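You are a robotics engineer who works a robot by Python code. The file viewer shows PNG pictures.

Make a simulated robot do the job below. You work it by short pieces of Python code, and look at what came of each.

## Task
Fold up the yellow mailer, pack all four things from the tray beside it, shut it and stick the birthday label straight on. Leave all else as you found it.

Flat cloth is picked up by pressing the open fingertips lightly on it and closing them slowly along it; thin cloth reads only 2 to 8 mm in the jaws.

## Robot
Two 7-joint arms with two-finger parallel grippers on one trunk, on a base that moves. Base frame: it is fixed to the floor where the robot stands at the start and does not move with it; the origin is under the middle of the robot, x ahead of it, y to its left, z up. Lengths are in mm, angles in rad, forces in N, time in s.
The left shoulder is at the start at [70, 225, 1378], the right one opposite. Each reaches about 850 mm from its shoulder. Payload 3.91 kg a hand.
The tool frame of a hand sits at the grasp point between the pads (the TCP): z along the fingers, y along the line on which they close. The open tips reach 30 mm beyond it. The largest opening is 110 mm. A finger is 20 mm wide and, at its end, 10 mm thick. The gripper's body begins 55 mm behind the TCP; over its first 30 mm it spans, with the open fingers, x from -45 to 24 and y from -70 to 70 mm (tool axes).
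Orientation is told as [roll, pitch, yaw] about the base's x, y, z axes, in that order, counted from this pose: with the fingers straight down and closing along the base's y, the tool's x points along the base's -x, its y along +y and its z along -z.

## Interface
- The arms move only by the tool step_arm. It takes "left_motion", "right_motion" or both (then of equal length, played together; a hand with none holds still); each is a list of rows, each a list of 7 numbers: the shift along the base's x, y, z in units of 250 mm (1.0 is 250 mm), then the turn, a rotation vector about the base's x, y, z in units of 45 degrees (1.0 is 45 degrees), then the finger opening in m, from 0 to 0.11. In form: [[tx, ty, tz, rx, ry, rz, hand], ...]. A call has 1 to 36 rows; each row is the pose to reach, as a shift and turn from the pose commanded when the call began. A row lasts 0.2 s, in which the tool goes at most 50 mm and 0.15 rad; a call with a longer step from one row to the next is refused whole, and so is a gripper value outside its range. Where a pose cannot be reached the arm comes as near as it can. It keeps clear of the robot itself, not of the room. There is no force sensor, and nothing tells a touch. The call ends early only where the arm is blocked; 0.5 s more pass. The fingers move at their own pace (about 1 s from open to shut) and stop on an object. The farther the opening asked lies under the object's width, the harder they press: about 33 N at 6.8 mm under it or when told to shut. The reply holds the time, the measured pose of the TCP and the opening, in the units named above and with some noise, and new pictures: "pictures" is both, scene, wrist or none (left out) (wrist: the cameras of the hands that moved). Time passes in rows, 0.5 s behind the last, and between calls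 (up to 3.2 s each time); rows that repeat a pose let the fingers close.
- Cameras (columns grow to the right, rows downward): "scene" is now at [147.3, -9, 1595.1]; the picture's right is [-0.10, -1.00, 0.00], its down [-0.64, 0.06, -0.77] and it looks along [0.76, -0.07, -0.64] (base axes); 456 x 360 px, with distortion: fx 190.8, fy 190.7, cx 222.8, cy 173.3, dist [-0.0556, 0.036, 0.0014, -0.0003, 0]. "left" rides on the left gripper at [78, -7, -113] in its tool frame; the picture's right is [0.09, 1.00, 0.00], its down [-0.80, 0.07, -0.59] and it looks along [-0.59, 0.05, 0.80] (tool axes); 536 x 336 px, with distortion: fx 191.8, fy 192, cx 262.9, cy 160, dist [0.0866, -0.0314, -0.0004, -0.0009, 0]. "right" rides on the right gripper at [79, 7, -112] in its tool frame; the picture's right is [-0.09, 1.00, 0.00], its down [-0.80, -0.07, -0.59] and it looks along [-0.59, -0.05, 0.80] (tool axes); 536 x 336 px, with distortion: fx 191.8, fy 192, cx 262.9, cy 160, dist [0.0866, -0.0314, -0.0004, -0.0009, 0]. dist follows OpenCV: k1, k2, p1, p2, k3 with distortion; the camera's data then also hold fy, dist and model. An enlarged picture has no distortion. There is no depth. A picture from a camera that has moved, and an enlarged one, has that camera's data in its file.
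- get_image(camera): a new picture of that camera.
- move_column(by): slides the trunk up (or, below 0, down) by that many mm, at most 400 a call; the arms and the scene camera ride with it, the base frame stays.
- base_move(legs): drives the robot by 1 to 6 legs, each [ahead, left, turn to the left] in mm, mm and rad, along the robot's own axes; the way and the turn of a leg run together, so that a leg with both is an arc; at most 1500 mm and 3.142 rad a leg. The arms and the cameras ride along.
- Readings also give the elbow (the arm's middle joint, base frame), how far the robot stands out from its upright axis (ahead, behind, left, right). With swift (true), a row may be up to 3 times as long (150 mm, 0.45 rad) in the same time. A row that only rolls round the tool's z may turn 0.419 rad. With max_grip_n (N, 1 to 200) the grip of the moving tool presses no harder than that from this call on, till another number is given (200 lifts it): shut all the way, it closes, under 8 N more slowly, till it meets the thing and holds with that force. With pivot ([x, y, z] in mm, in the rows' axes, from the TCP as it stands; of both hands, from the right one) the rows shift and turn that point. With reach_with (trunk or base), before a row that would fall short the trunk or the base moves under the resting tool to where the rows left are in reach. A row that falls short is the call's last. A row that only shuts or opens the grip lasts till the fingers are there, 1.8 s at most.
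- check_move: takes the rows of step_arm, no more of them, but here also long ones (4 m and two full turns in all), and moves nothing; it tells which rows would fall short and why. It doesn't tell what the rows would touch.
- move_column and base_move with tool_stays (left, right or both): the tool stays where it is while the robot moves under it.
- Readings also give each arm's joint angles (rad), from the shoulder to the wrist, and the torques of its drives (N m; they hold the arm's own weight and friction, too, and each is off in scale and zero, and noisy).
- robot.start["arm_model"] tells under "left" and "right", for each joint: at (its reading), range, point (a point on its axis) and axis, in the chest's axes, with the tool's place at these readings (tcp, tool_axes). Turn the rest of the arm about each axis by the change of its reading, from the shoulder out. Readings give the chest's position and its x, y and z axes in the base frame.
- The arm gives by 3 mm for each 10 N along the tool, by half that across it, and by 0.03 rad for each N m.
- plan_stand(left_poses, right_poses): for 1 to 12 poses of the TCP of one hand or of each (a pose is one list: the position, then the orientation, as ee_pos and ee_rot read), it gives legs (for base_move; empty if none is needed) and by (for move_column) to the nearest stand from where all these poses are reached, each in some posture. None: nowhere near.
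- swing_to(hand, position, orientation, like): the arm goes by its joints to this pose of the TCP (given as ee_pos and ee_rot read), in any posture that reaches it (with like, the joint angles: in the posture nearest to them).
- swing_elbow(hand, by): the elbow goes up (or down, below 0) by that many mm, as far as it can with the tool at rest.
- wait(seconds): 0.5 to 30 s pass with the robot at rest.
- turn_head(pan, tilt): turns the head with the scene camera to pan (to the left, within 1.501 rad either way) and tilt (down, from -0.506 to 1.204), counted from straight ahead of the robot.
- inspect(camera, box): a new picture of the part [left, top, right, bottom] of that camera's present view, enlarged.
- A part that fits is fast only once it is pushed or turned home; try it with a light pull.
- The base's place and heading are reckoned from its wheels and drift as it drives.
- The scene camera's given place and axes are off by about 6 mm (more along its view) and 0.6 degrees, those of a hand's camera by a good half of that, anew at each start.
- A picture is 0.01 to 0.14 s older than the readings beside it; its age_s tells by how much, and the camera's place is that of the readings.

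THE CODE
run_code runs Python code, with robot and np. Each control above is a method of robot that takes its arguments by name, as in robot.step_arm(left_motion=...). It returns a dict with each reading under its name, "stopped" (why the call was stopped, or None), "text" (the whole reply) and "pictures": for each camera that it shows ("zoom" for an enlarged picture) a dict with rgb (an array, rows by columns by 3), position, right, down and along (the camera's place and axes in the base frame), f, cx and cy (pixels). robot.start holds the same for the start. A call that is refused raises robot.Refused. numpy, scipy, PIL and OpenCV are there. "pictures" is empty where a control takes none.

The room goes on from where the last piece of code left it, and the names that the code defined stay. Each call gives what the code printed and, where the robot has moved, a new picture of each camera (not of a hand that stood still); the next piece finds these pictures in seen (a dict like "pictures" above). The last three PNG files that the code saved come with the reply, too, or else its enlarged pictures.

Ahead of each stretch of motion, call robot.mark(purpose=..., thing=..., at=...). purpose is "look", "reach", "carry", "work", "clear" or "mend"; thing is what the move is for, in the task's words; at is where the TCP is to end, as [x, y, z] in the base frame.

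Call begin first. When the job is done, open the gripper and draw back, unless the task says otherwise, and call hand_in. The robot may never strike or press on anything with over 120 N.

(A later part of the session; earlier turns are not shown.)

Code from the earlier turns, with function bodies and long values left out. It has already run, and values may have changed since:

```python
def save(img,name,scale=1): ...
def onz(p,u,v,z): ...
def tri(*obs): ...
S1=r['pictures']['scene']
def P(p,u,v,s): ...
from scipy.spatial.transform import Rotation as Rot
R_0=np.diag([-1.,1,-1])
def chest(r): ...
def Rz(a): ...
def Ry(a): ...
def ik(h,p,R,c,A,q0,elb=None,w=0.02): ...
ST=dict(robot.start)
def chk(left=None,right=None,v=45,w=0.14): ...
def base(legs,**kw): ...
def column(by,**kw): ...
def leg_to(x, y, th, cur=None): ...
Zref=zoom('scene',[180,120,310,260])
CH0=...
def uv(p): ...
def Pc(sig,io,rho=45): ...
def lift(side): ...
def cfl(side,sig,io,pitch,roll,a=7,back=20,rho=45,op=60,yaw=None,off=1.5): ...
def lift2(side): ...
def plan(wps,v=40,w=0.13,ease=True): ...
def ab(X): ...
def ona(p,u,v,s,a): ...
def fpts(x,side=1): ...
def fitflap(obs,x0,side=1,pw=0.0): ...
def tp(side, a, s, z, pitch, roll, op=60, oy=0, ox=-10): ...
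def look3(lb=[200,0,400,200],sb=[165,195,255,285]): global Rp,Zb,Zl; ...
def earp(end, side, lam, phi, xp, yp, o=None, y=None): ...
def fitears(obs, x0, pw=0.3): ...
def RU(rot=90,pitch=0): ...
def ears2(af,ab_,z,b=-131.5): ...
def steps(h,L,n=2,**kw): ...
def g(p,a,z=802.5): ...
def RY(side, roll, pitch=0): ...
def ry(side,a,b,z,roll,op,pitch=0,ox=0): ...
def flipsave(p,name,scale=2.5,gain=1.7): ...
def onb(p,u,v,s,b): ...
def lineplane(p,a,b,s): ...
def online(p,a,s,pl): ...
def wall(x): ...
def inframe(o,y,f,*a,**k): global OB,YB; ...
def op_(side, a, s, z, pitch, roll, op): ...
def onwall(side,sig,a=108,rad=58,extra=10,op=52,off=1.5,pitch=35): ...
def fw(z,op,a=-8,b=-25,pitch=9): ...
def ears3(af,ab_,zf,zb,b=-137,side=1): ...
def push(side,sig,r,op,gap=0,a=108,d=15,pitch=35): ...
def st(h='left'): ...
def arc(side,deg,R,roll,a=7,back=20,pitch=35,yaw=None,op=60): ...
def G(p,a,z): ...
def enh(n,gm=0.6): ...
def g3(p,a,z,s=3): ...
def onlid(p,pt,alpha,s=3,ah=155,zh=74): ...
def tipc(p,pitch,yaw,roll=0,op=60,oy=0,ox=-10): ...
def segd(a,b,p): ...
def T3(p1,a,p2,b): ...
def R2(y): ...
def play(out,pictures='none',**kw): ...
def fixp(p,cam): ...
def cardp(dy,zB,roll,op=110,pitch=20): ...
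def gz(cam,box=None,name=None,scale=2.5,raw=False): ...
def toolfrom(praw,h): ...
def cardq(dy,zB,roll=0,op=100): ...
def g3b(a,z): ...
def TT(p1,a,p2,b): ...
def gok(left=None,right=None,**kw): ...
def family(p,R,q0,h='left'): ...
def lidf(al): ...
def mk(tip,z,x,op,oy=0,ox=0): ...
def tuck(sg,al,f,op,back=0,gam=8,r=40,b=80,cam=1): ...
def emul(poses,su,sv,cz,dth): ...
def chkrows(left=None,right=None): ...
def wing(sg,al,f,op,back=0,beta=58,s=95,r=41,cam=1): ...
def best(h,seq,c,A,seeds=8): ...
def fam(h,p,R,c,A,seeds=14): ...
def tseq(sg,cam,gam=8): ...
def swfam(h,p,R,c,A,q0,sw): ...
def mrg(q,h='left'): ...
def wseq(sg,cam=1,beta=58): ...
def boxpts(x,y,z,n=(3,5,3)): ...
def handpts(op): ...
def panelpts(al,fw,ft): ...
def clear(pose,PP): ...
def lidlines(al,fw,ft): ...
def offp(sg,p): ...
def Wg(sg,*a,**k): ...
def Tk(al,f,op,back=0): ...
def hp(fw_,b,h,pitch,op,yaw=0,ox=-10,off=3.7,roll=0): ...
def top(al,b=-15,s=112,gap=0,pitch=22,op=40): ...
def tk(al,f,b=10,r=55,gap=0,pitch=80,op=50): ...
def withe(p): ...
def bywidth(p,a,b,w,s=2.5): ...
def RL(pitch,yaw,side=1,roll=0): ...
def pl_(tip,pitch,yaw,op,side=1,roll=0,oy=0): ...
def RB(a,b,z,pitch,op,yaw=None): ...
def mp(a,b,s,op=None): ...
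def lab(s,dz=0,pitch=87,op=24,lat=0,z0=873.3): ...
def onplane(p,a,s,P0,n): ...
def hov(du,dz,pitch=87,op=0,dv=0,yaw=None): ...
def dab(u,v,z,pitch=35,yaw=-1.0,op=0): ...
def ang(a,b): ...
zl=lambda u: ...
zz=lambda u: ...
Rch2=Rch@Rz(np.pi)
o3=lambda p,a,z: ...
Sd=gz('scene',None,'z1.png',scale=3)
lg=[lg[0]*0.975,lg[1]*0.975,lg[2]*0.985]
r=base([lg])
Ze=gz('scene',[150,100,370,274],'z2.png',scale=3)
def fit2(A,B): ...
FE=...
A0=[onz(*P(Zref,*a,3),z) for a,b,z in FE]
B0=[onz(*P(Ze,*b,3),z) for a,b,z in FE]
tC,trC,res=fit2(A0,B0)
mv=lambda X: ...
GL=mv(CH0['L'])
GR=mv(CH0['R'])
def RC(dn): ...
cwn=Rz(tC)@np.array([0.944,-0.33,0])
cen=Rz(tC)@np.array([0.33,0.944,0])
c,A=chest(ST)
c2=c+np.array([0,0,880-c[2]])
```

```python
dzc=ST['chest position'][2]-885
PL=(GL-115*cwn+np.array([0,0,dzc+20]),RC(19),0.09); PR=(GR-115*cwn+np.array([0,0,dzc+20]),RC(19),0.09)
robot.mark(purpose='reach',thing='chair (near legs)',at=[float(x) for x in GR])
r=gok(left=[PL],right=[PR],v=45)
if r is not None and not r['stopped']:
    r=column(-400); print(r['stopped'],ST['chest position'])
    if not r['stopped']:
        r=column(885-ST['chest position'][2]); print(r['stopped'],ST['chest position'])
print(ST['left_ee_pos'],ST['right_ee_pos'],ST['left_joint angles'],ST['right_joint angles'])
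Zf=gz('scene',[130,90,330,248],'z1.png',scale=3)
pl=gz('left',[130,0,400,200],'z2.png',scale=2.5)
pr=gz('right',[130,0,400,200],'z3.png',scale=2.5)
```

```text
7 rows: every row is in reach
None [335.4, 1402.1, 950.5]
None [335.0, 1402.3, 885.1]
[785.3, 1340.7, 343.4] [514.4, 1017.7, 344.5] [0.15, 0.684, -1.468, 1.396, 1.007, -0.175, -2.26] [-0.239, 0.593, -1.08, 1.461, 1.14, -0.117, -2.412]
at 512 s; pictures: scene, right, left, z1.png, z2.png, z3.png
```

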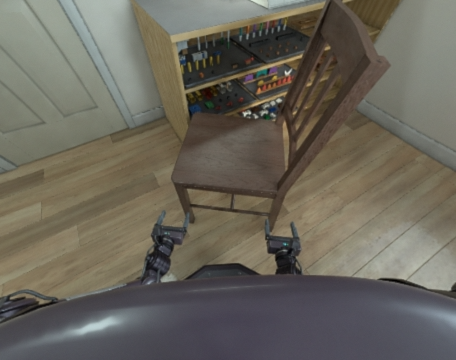

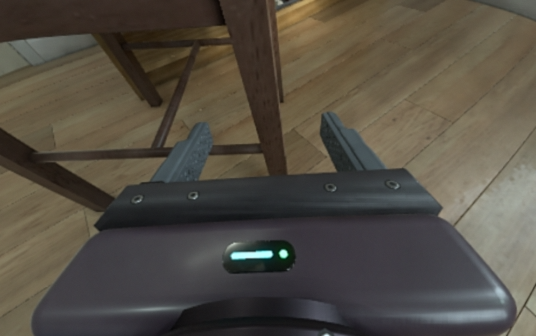

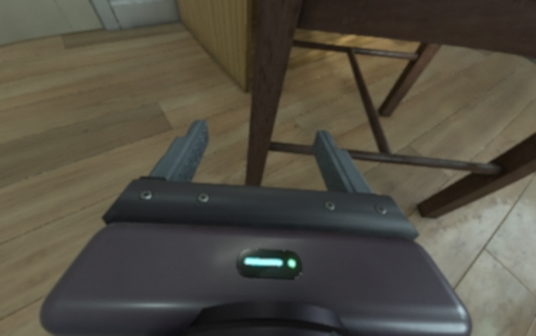

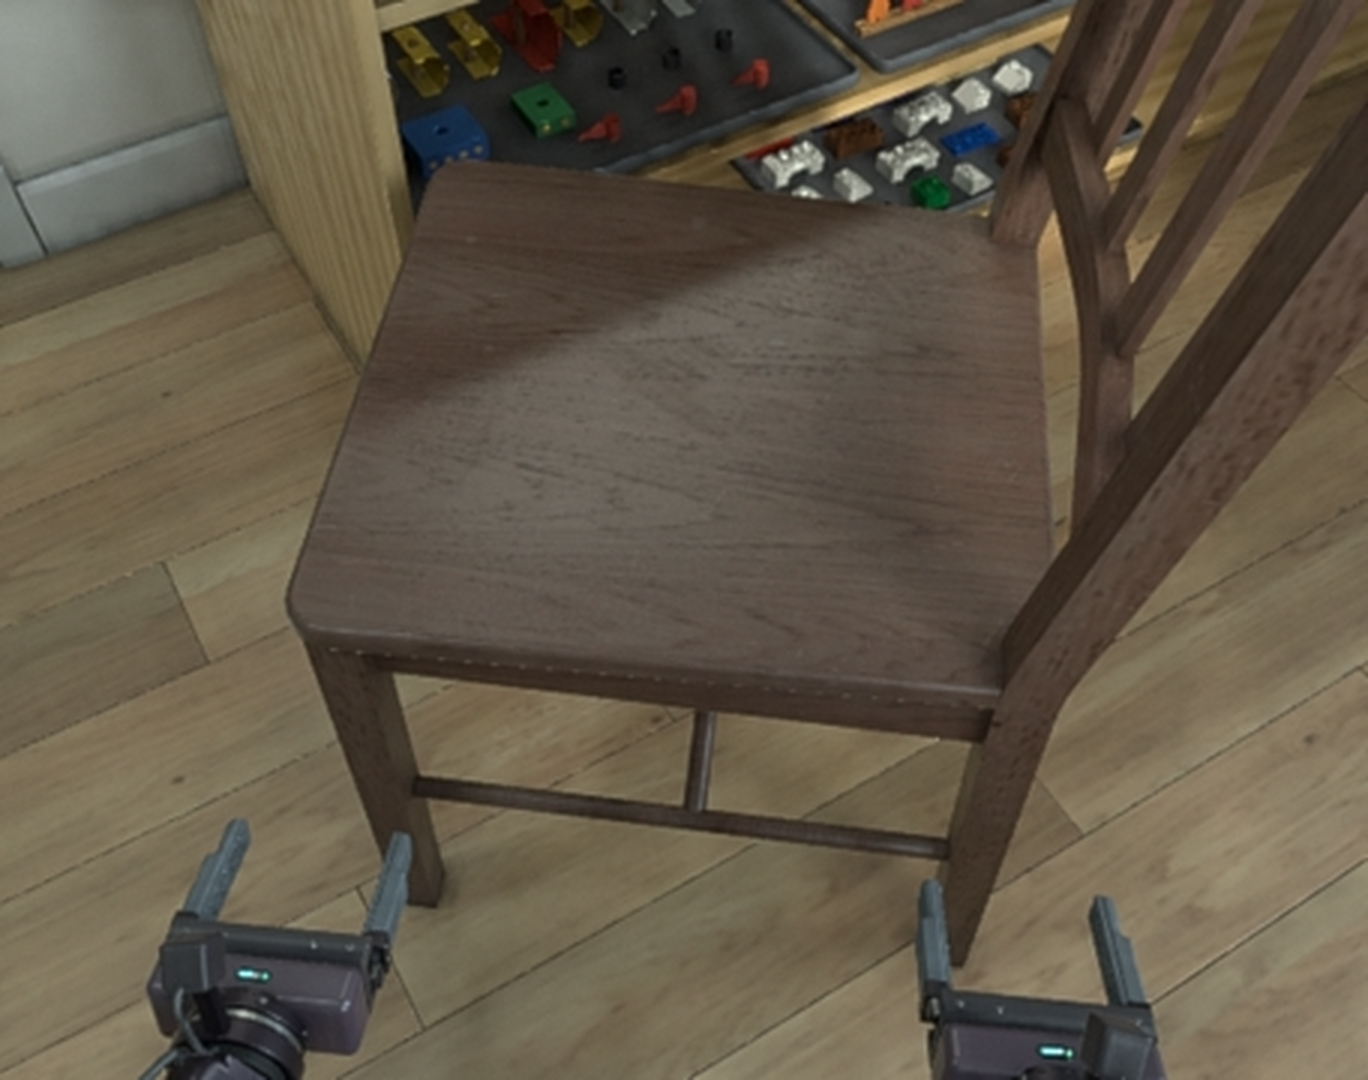

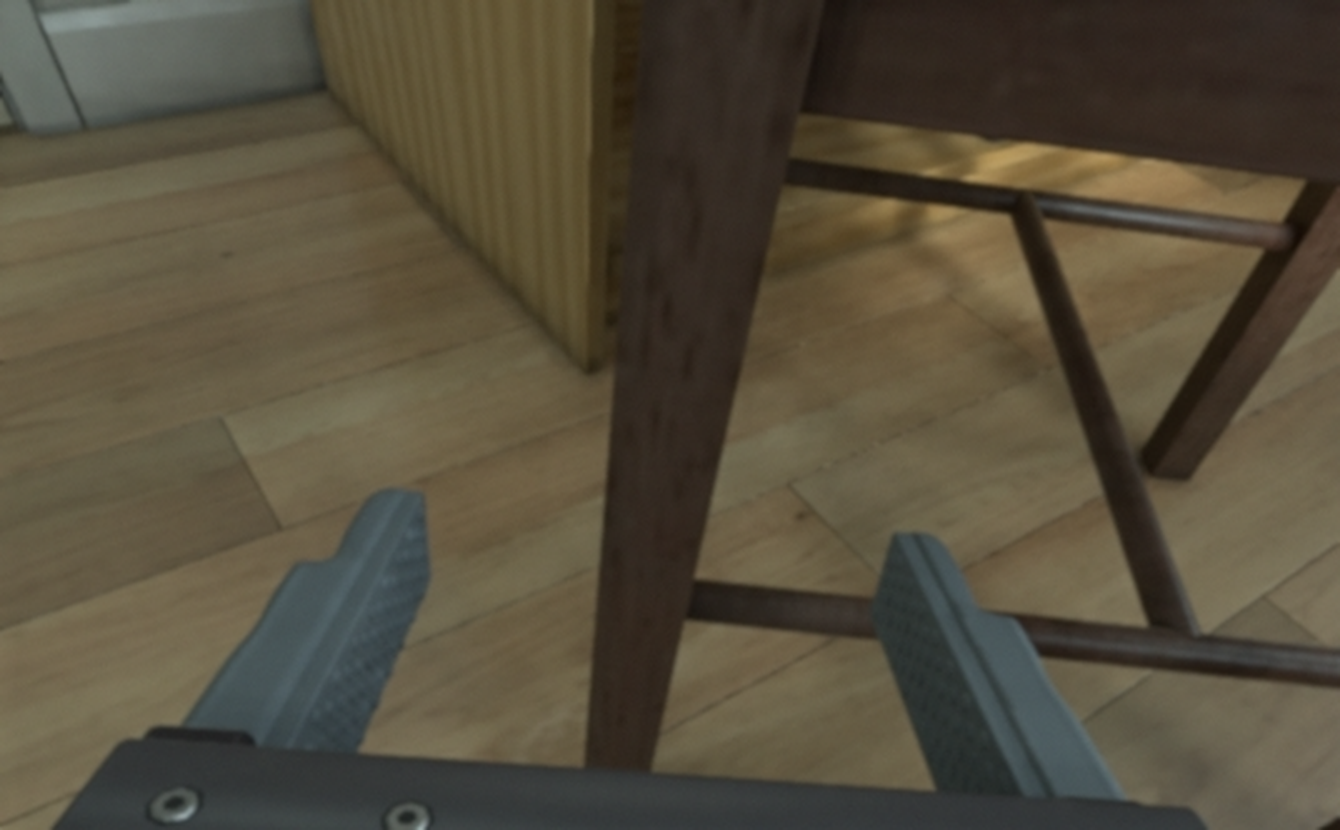

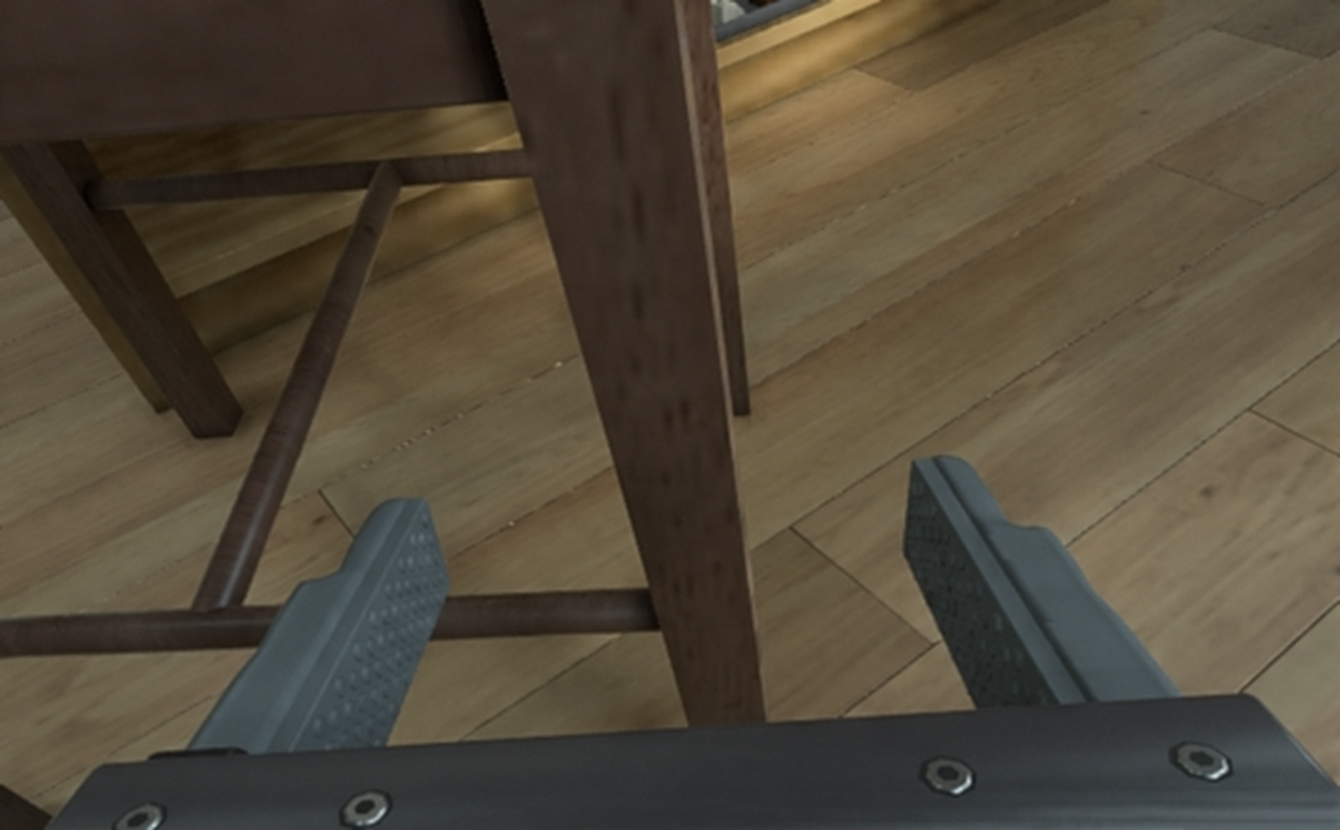

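```python
def cc(X,G_): d=np.array(X)-G_; return [round(float(d@cwn),1),round(float(d@cen),1),round(float(X[2]),1)]
for nm,G_,o in [('L apron corner',GL,(P(pl,802,113,2.5),P(Zf,385,672,3))),('L stretcher',GL,(P(pl,691,599,2.5),P(Zf,415,787,3))),('R apron corner',GR,(P(pr,508,100,2.5),P(Zf,986,741,3))),('R stretcher',GR,(P(pr,655,610,2.5),P(Zf,947,850,3)))]:
    X,e=tri(*o); print(nm,cc(X,G_),e)
for nm,p,G_,off,pts in [('L',pl,GL,-13,[(625,230),(770,230),(612,400),(731,400)]),('R',pr,GR,-18,[(548,230),(708,230),(592,400),(728,400)])]:
    print(nm,[cc(onplane(p,a,2.5,G_+off*cwn,cwn),G_) for a in pts])
for dn in (14,):
    r=chk(left=[(GL+18*cwn,RC(dn),0.09)],right=[(GR+15*cwn,RC(dn),0.09)])
```

```text
L apron corner [11.0, -26.1, 378.2] [1.9, 1.9]
L stretcher [11.9, -20.8, 205.0] [1.7, 1.7]
R apron corner [-6.4, 19.7, 382.0] [4.8, 4.8]
R stretcher [-3.0, 5.8, 203.3] [4.0, 4.0]
L [[-13.0, 12.5, 362.2], [-13.0, -18.8, 365.4], [-13.0, 13.8, 317.2], [-13.0, -17.2, 320.5]]
R [[-18.0, 19.4, 357.9], [-18.0, -16.3, 354.4], [-18.0, 16.5, 311.4], [-18.0, -20.1, 307.5]]
3 rows: every row is in reach
at 512 s; pictures: scene
```

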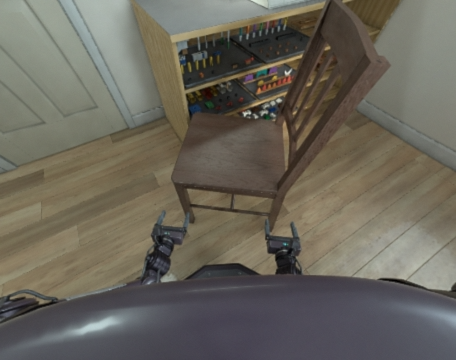

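```python
RCR=Rot.from_rotvec(-0.075*cwn).as_matrix()@RC(14)
gL=(GL+25*cwn-2*cen,RC(14),0.09); gR=(GR+14*cwn-1*cen,RCR,0.09)
robot.mark(purpose='reach',thing='chair (near legs)',at=[float(x) for x in gR[0]])
r=gok(left=[gL],right=[gR],v=32)
print(ST['left_ee_pos'],gL[0],ST['right_ee_pos'],gR[0])
if r is not None and not r['stopped']:
    r=play({'left':[[gL[0],gL[1],0.0]],'right':[[gR[0],gR[1],0.0]]},max_grip_n=200)
def cst():
    hd=ST['robot x, y, heading']; A=Rz(hd[2]); b=np.array([hd[0],hd[1],0])
    print('base',hd)
    for h in ('left','right'):
        print(h,'local',(A.T@(np.array(ST[h+'_ee_pos'])-b)).round(1),'open',ST[h+'_opening'],'tau',ST[h+'_joint torques'],'q',ST[h+'_joint angles'])
cst()
Zg=gz('scene',[130,90,330,248],'z1.png',scale=3)
pl=gz('left',[130,0,400,200],'z2.png',scale=2)
pr=gz('right',[130,0,400,200],'z3.png',scale=2)
```

```text
5 rows: every row is in reach
[889.4, 1249.0, 323.6] [ 889.51 1249.21  323.6 ] [615.7, 935.5, 324.8] [614.95 936.36 324.9 ]
base [333.8, 1401.4, -0.538]
left local [555.8 155.1 322.3] open 32.5 tau [9.65, -1.5, 4.19, 7.08, 1.37, 0.49, 0.14] q [0.353, 0.37, -1.365, 0.86, 0.808, -0.009, -2.101]
right local [ 481.2 -256.   324.5] open 34.4 tau [7.22, 2.22, 0.99, 4.71, 0.79, 1.13, 0.16] q [0.037, 0.417, -1.0, 1.075, 0.974, -0.07, -2.368]
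at 514 s; pictures: scene, right, left, z1.png, z2.png, z3.png
```

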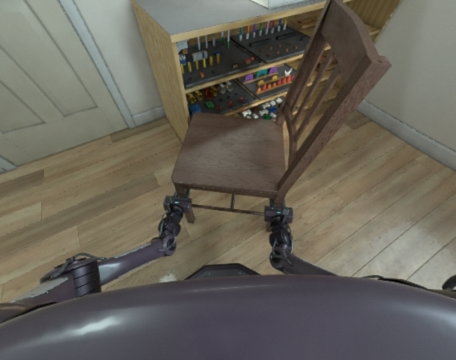

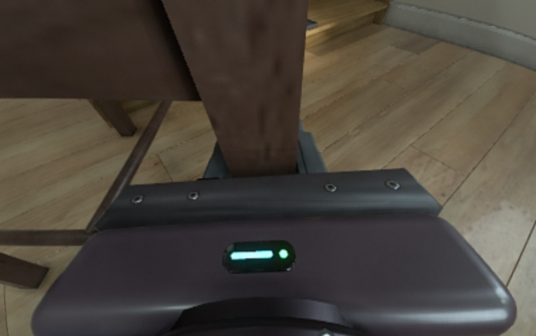

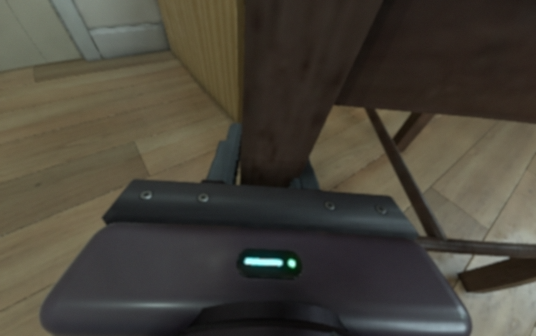

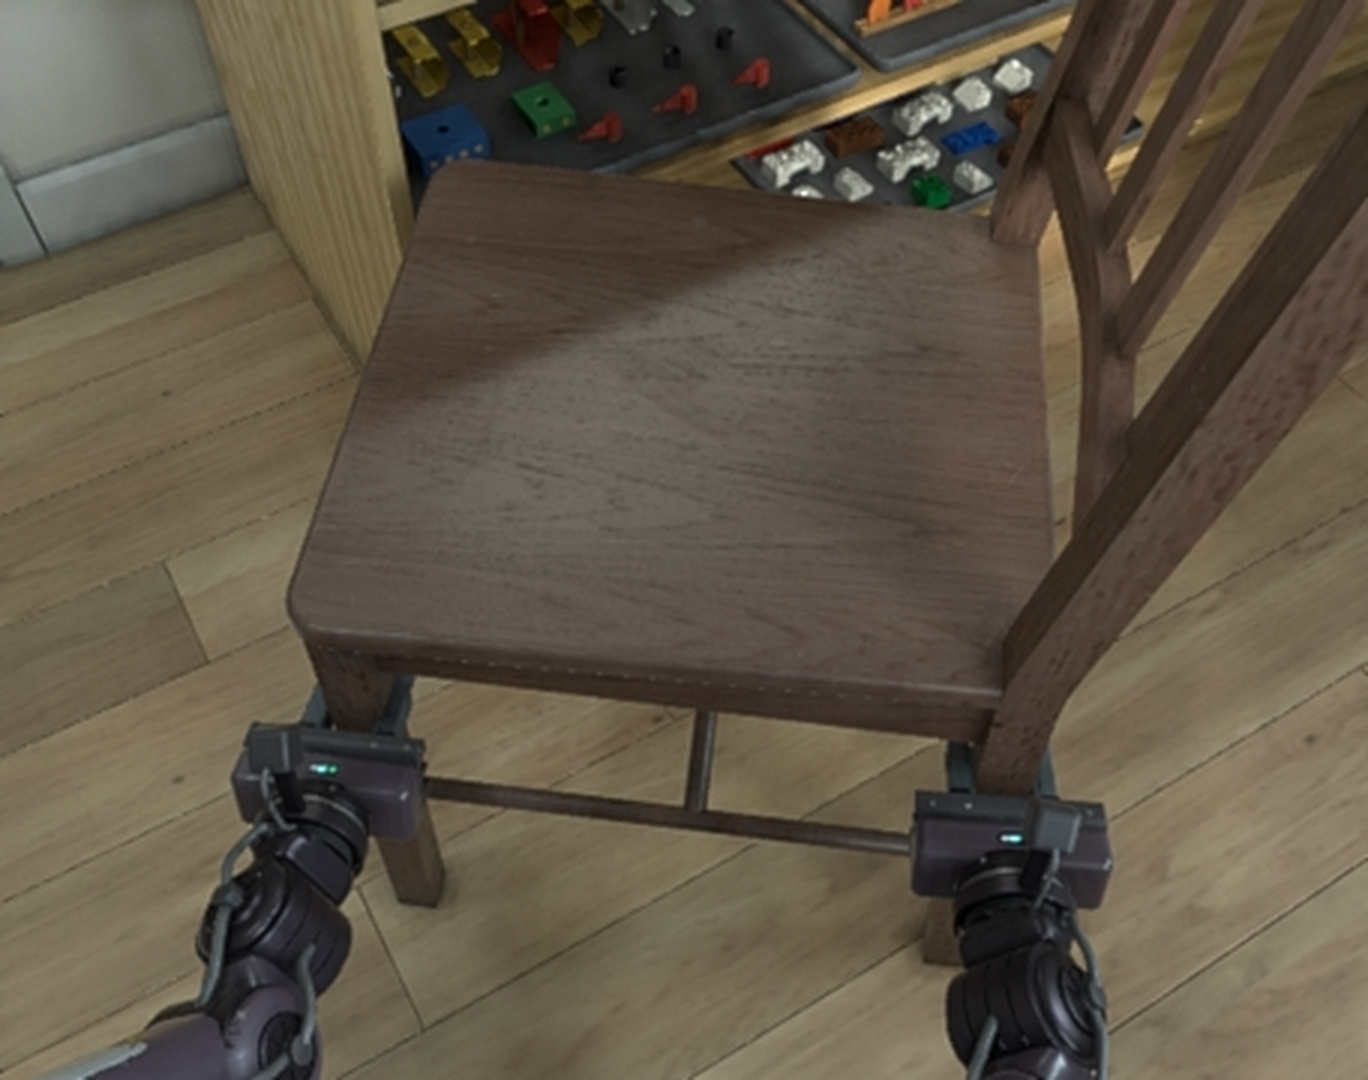

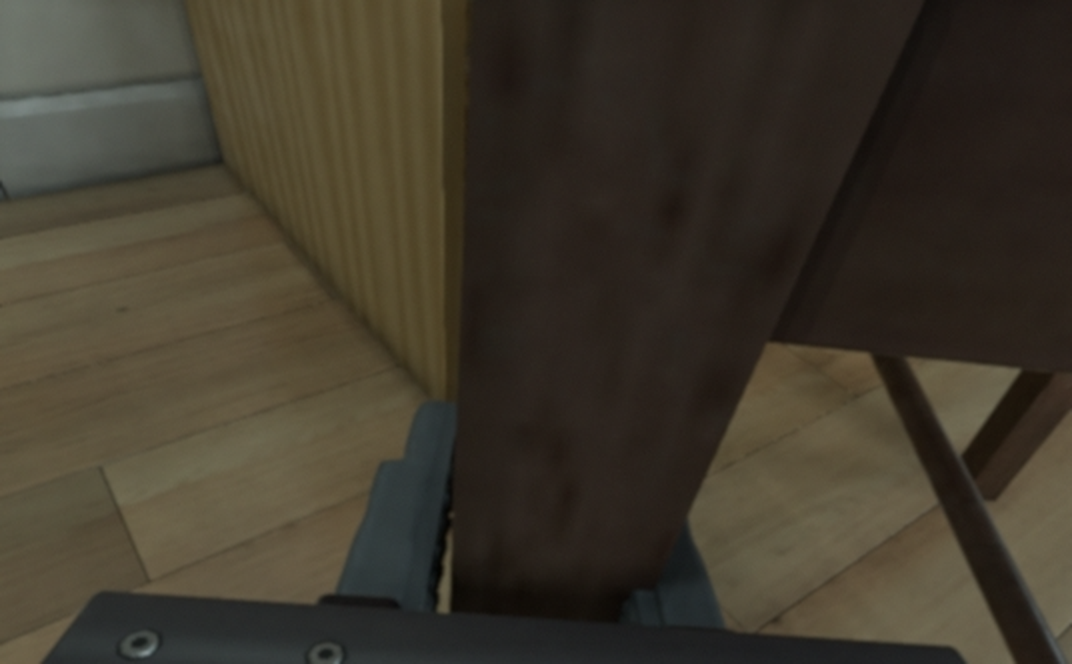

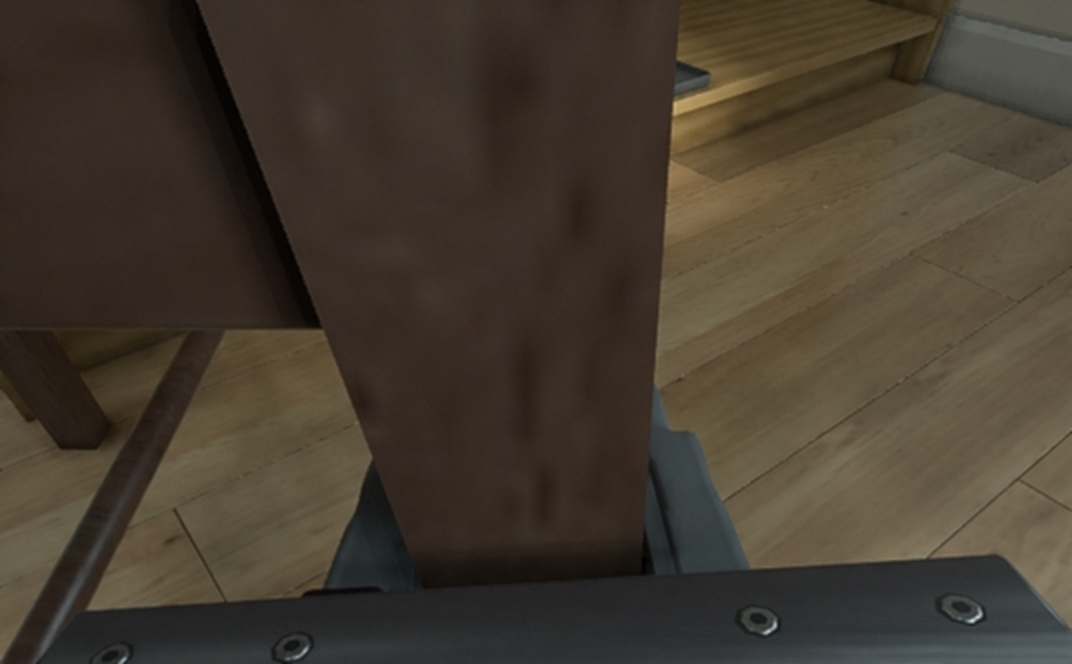

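```python
B1=np.array(ST['robot x, y, heading']); B0_=np.array([*(R2(-tC)@(B1[:2]-trC)),B1[2]-tC]); print(B0_)
A=Rz(B1[2]); print('elbows local',(A.T@(np.array(ST['right_elbow'])-[*B1[:2],0])).round(0),(A.T@(np.array(ST['left_elbow'])-[*B1[:2],0])).round(0))
def goto_s(s):
    t=B1+(B0_-B1)*s; lg=leg_to(*t); r=base([lg]); print(np.round(lg,2),r['stopped']); cst(); return r
robot.mark(purpose='carry',thing='chair (back to its place)',at=[492.,-266.,325.])
r=goto_s(0.15)
Zh=gz('scene',[130,90,330,248],'z1.png',scale=3)
pl=gz('left',[130,0,400,200],'z2.png',scale=2)
pr=gz('right',[130,0,400,200],'z3.png',scale=2)
```

```text
[64.4  68.04 -0.17]
elbows local [  89. -330.  605.] [175. 317. 616.]
[  62.5  -194.26    0.05] None
base [289.2, 1194.2, -0.489]
left local [549.8 162.1 318.2] open 31.7 tau [16.29, -4.84, 6.78, 9.7, 3.11, 2.02, -0.09] q [0.34, 0.372, -1.363, 0.859, 0.817, -0.01, -2.098]
right local [ 485.6 -250.   324.9] open 33.9 tau [6.36, 3.42, 1.23, 4.49, 1.42, 0.83, 0.38] q [0.038, 0.417, -1.004, 1.075, 0.976, -0.068, -2.375]
at 516 s; pictures: scene, right, left, z1.png, z2.png, z3.png
```

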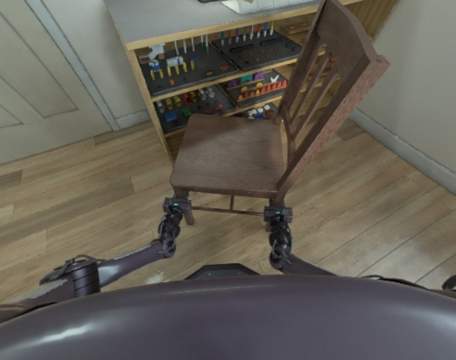

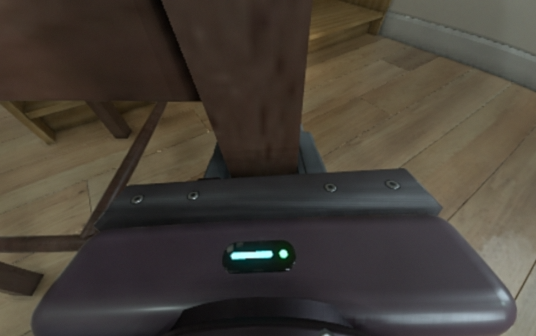

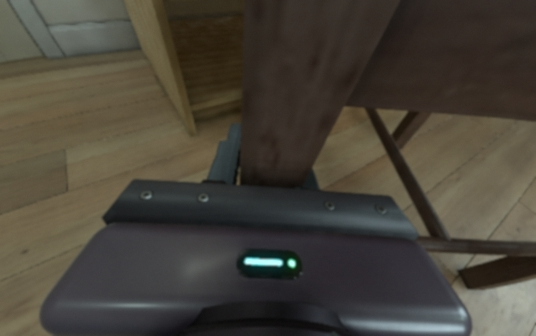

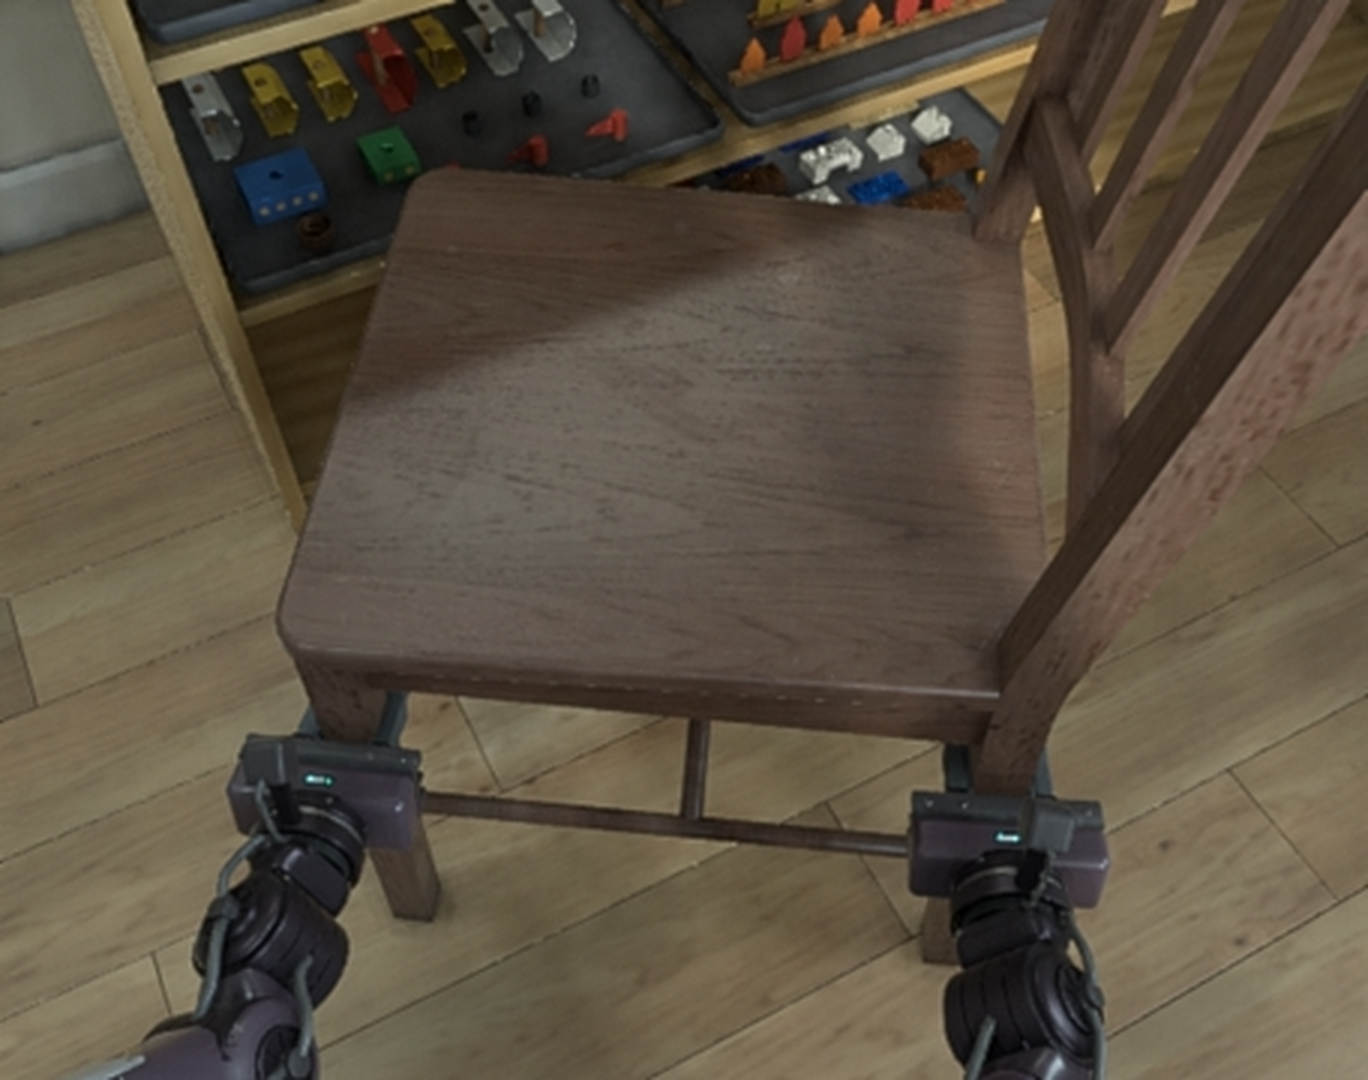

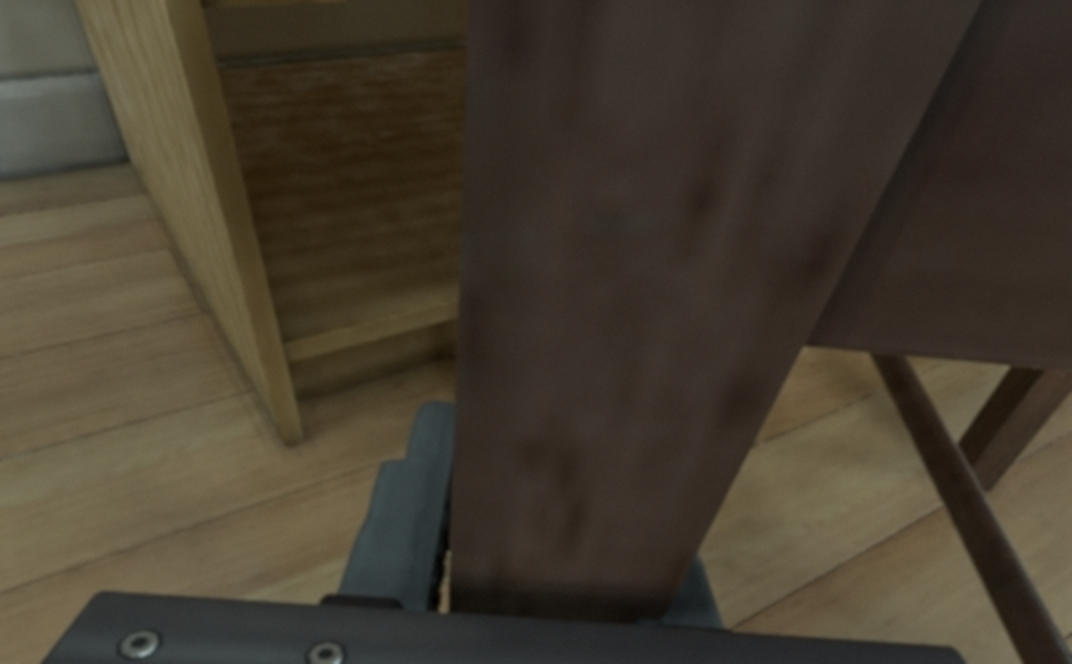

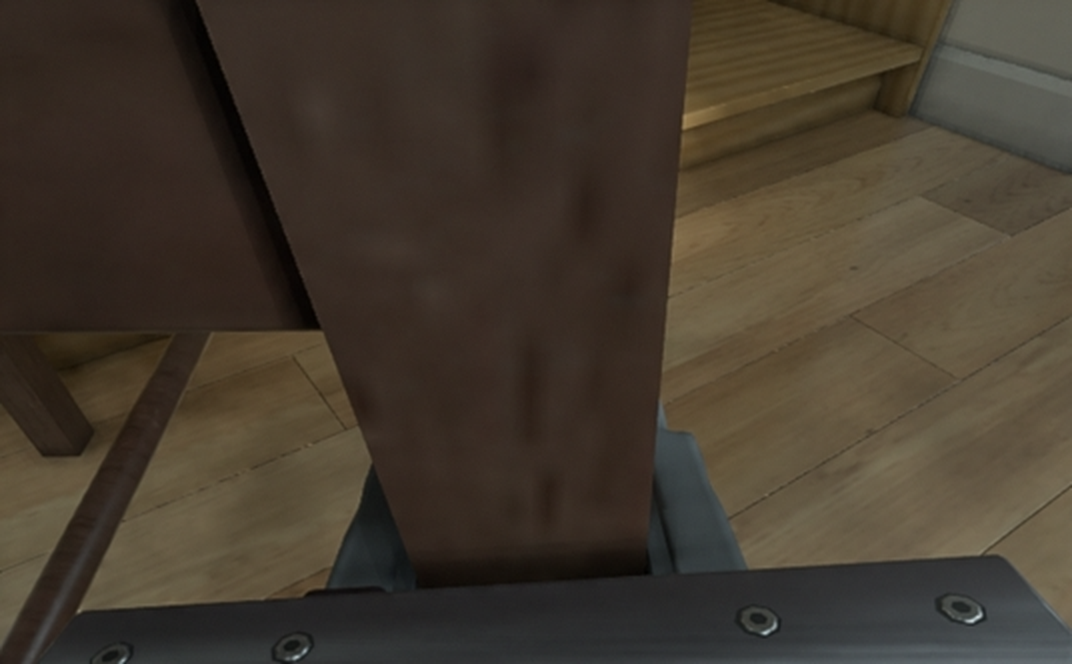

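```python
r=goto_s(0.37)
Zh=gz('scene',[130,90,330,248],'z1.png',scale=2)
```

```text
[  73.77 -282.      0.09] None
base [232.8, 899.6, -0.402]
left local [545.5 165.9 313.7] open 31.7 tau [16.04, -3.21, 6.13, 8.58, 2.84, 2.46, -0.03] q [0.328, 0.361, -1.358, 0.845, 0.831, -0.016, -2.1]
right local [ 484.  -248.7  323.8] open 33.7 tau [8.65, 4.91, 2.86, 4.71, 2.74, 0.85, -0.12] q [0.04, 0.412, -1.004, 1.07, 0.972, -0.066, -2.374]
at 518 s; pictures: scene, right, left, z1.png
```

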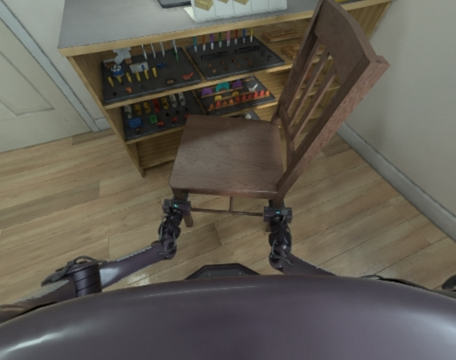

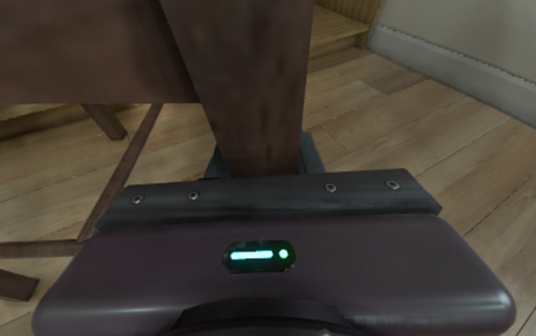

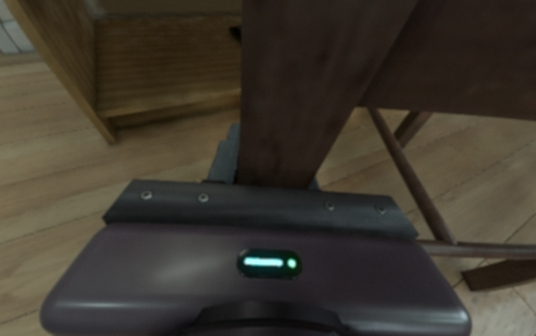

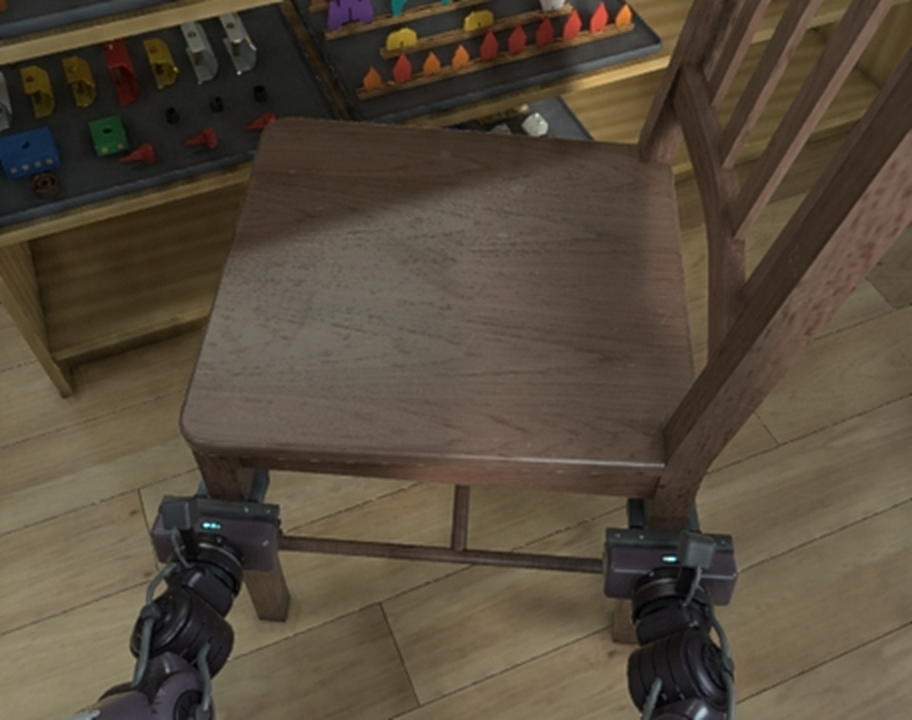

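```python
r=goto_s(0.60)
ok=(not r['stopped']) and ST['right_opening']>30 and ST['left_opening']>28
prm=gz('right',None,'z2.png',scale=1)
if ok:
    r=goto_s(0.83)
Si=gz('scene',None,'z1.png',scale=3)
```

```text
[  48.48 -300.52    0.08] None
base [175.9, 607.9, -0.328]
left local [541.8 165.7 311.5] open 31.7 tau [14.86, -2.65, 5.86, 8.46, 2.36, 1.63, -0.14] q [0.318, 0.347, -1.349, 0.82, 0.852, -0.01, -2.094]
right local [ 487.5 -248.3  323.7] open 33.7 tau [7.56, 5.41, 2.3, 4.16, 2.71, 0.45, -0.19] q [0.042, 0.405, -1.004, 1.063, 0.974, -0.065, -2.374]
[  23.93 -319.23    0.09] stopped in leg 1: the robot was blocked; the commanded pose is now the measured one
base [156.5, 522.7, -0.298]
left local [538.6 166.9 310. ] open 31.7 tau [8.7, 1.92, 5.51, 4.62, 2.44, 0.01, 0.12] q [0.311, 0.332, -1.344, 0.798, 0.866, 0.002, -2.089]
right local [ 486.4 -249.5  322.2] open 33.8 tau [8.92, 2.03, 0.35, 6.02, 0.91, 1.12, -0.23] q [0.044, 0.396, -1.0, 1.054, 0.979, -0.066, -2.374]
at 522 s; pictures: scene, right, left, z2.png, z1.png
```

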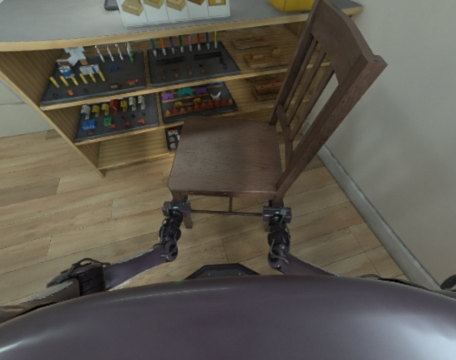

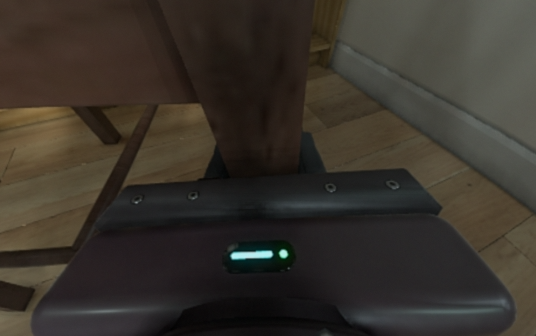

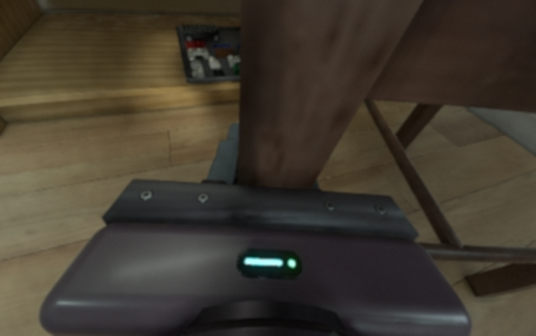

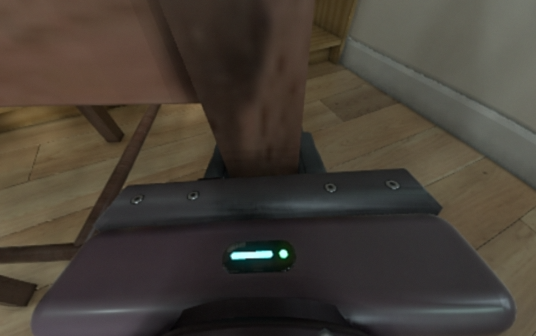

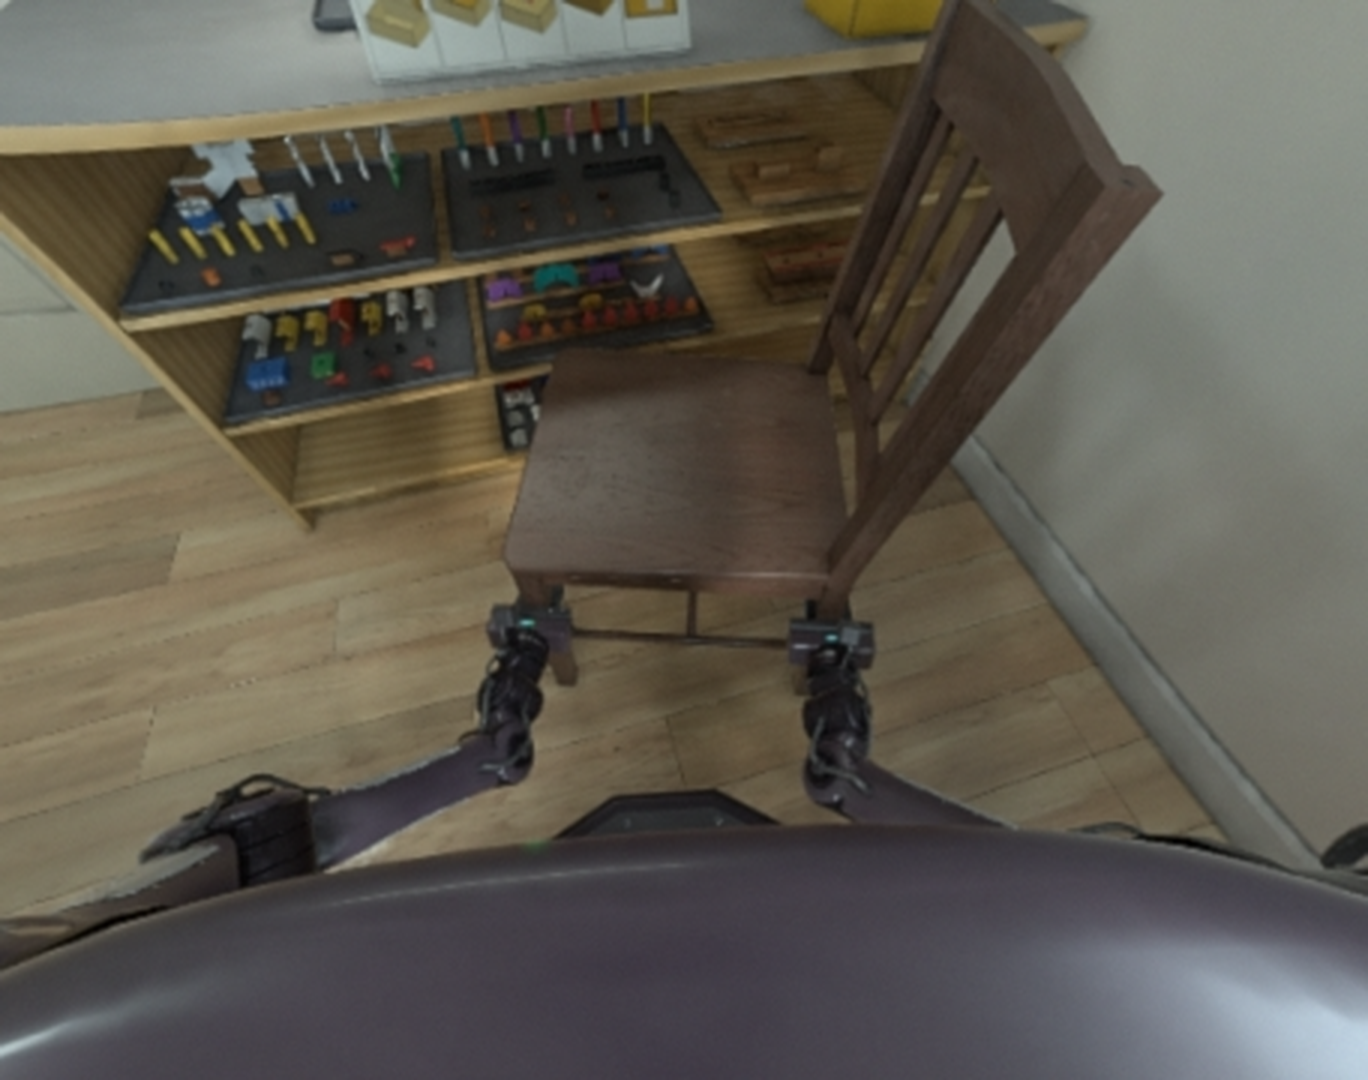

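```python
print(r['text'])
print('far front seat corner uv',uv(o3(Si,(562,350),470)),'counter front top uv',uv(o3(Si,(700,60),801)))
print('wall skirting',uv(o3(Si,(1150,745),0)),uv(o3(Si,(960,475),0)))
for k in ['S0','S1','S2','S3']:
    p=globals()[k]; p=p.get('scene',p) if 'rgb' not in p else p
    print(k,p['position'],np.round(p['along'],2))
```

```text
t: 522.2
left_ee_pos: [720.4, 524.1, 310.0]
left_ee_rot: [0.001, 1.332, 2.721]
left_opening: 31.7
left_joint angles: [0.311, 0.332, -1.344, 0.798, 0.866, 0.002, -2.089]
left_joint torques: [8.7, 1.92, 5.51, 4.62, 2.44, 0.01, 0.12]
left_elbow: [399.3, 764.5, 608.3]
right_ee_pos: [548.2, 141.4, 322.2]
right_ee_rot: [0.332, 1.312, 2.991]
right_opening: 33.8
right_joint angles: [0.044, 0.396, -1.0, 1.054, 0.979, -0.066, -2.374]
right_joint torques: [8.92, 2.03, 0.35, 6.02, 0.91, 1.12, -0.23]
right_elbow: [150.2, 182.1, 604.3]
trunk travel left (down, up): [-380.0, 560.0]
robot x, y, heading: [156.5, 522.7, -0.298]
stands out: [575.0, 265.0, 376.0, 406.0]
chest position: [157.2, 521.7, 885.5]
chest axes: [[0.9563, -0.2924, -0.003], [0.2924, 0.9563, 0.0003], [0.0027, -0.0012, 1.0]]
head pan, tilt: [-0.051, 0.969]
stopped in leg 1: the robot was blocked; the commanded pose is now the measured one
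far front seat corner uv [1003.29  487.37  470.  ] counter front top uv [1149.93  224.09  801.  ]
wall skirting [ 242.78 -407.81    0.  ] [ 897.15 -401.71    0.  ]
S0 [ 147.3   -9.  1595.1] [ 0.76 -0.07 -0.64]
S1 [ 112.2   67.9 1590.2] [ 0.45  0.57 -0.68]
Traceback (most recent call last):
  File "code310", line 5, in <module>
    p=globals()[k]; p=p.get('scene',p) if 'rgb' not in p else p
                      ^^^^^
AttributeError: 'list' object has no attribute 'get'
at 522 s; pictures: none, as the robot has not moved
```

```python
z=gz('scene',[150,175,210,235],'z1.png',scale=2); enh('z1.png',0.7)
z=gz('left',[0,0,536,336],'z2.png',scale=2); enh('z2.png',0.7)
cands={k:v for k,v in globals().items() if isinstance(v,dict) and 'along' in v and 'rgb' in v and v['along'][0]<0.3 and v['position'][2]>1000}
print({k:(np.round(v['position']).tolist(),np.round(v['along'],2).tolist()) for k,v in cands.items()})
save(S1['rgb'],'z3.png',2.5)
```

```text
{'Zl2': ([1225.0, 158.0, 1026.0], [-0.41, -0.33, -0.85]), 'Zr': ([1195.0, -38.0, 1010.0], [-0.02, -0.0, -1.0]), 'Z3': ([1222.0, 80.0, 1044.0], [-0.34, 0.05, -0.94]), 'Zl0': ([1193.0, 179.0, 1042.0], [-0.07, -0.57, -0.82]), 'Lc1': ([1625.0, 314.0, 1033.0], [-0.27, -0.09, -0.96]), 'Lc2': ([1625.0, 314.0, 1033.0], [-0.27, -0.09, -0.96]), 'Lc1f': ([1626.0, 316.0, 1033.0], [-0.27, -0.09, -0.96]), 'Lc2f': ([1626.0, 316.0, 1033.0], [-0.27, -0.09, -0.96]), 'Lcf': ([1626.0, 316.0, 1033.0], [-0.27, -0.09, -0.96]), 'Rc9': ([1202.0, -184.0, 1067.0], [-0.02, 0.06, -1.0]), 'Lr': ([1538.0, 359.0, 1012.0], [-0.37, 0.02, -0.93]), 'Lr2': ([1538.0, 359.0, 1012.0], [-0.37, 0.02, -0.93]), 'Lr3': ([1530.0, 353.0, 1019.0], [-0.36, 0.04, -0.93]), 'Lr4': ([1265.0, 85.0, 1070.0], [-0.33, 0.02, -0.94]), 'Lb2': ([1563.0, 480.0, 1027.0], [0.0, -0.22, -0.98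]), 'Ls3': ([1265.0, 76.0, 1061.0], [-0.3, -0.01, -0.95]), 'Ls4': ([1259.0, 57.0, 1061.0], [-0.32, -0.0, -0.95]), 'Lref': ([1259.0, 57.0, 1061.0], [-0.32, -0.0, -0.95]), 'Rref': ([1203.0, -185.0, 1068.0], [-0.02, 0.06, -1.0]), 'L20': ([1257.0, 55.0, 1061.0], [-0.32, -0.01, -0.95]), 'R20': ([1201.0, -185.0, 1068.0], [-0.02, 0.06, -1.0]), 'L21': ([1363.0, 218.0, 1183.0], [-0.13, 0.1, -0.99]), 'R21': ([1269.0, -240.0, 1021.0], [0.21, 0.86, 0.46]), 'R22': ([1304.0, -143.0, 1183.0], [-0.15, -0.05, -0.99]), 'L22': ([1359.0, 190.0, 1132.0], [-0.12, 0.1, -0.99]), 'R23': ([1242.0, 37.0, 1117.0], [-0.24, 0.09, -0.97]), 'R24': ([1239.0, 38.0, 1115.0], [-0.24, 0.08, -0.97]), 'Sc': ([927.0, 396.0, 1559.0], [0.18, 0.68, -0.72]), 'Zp': ([927.0, 396.0, 1559.0], [0.18, 0.68, -0.72])}
at 522 s; pictures: z1.png, z2.png, z3.png
```

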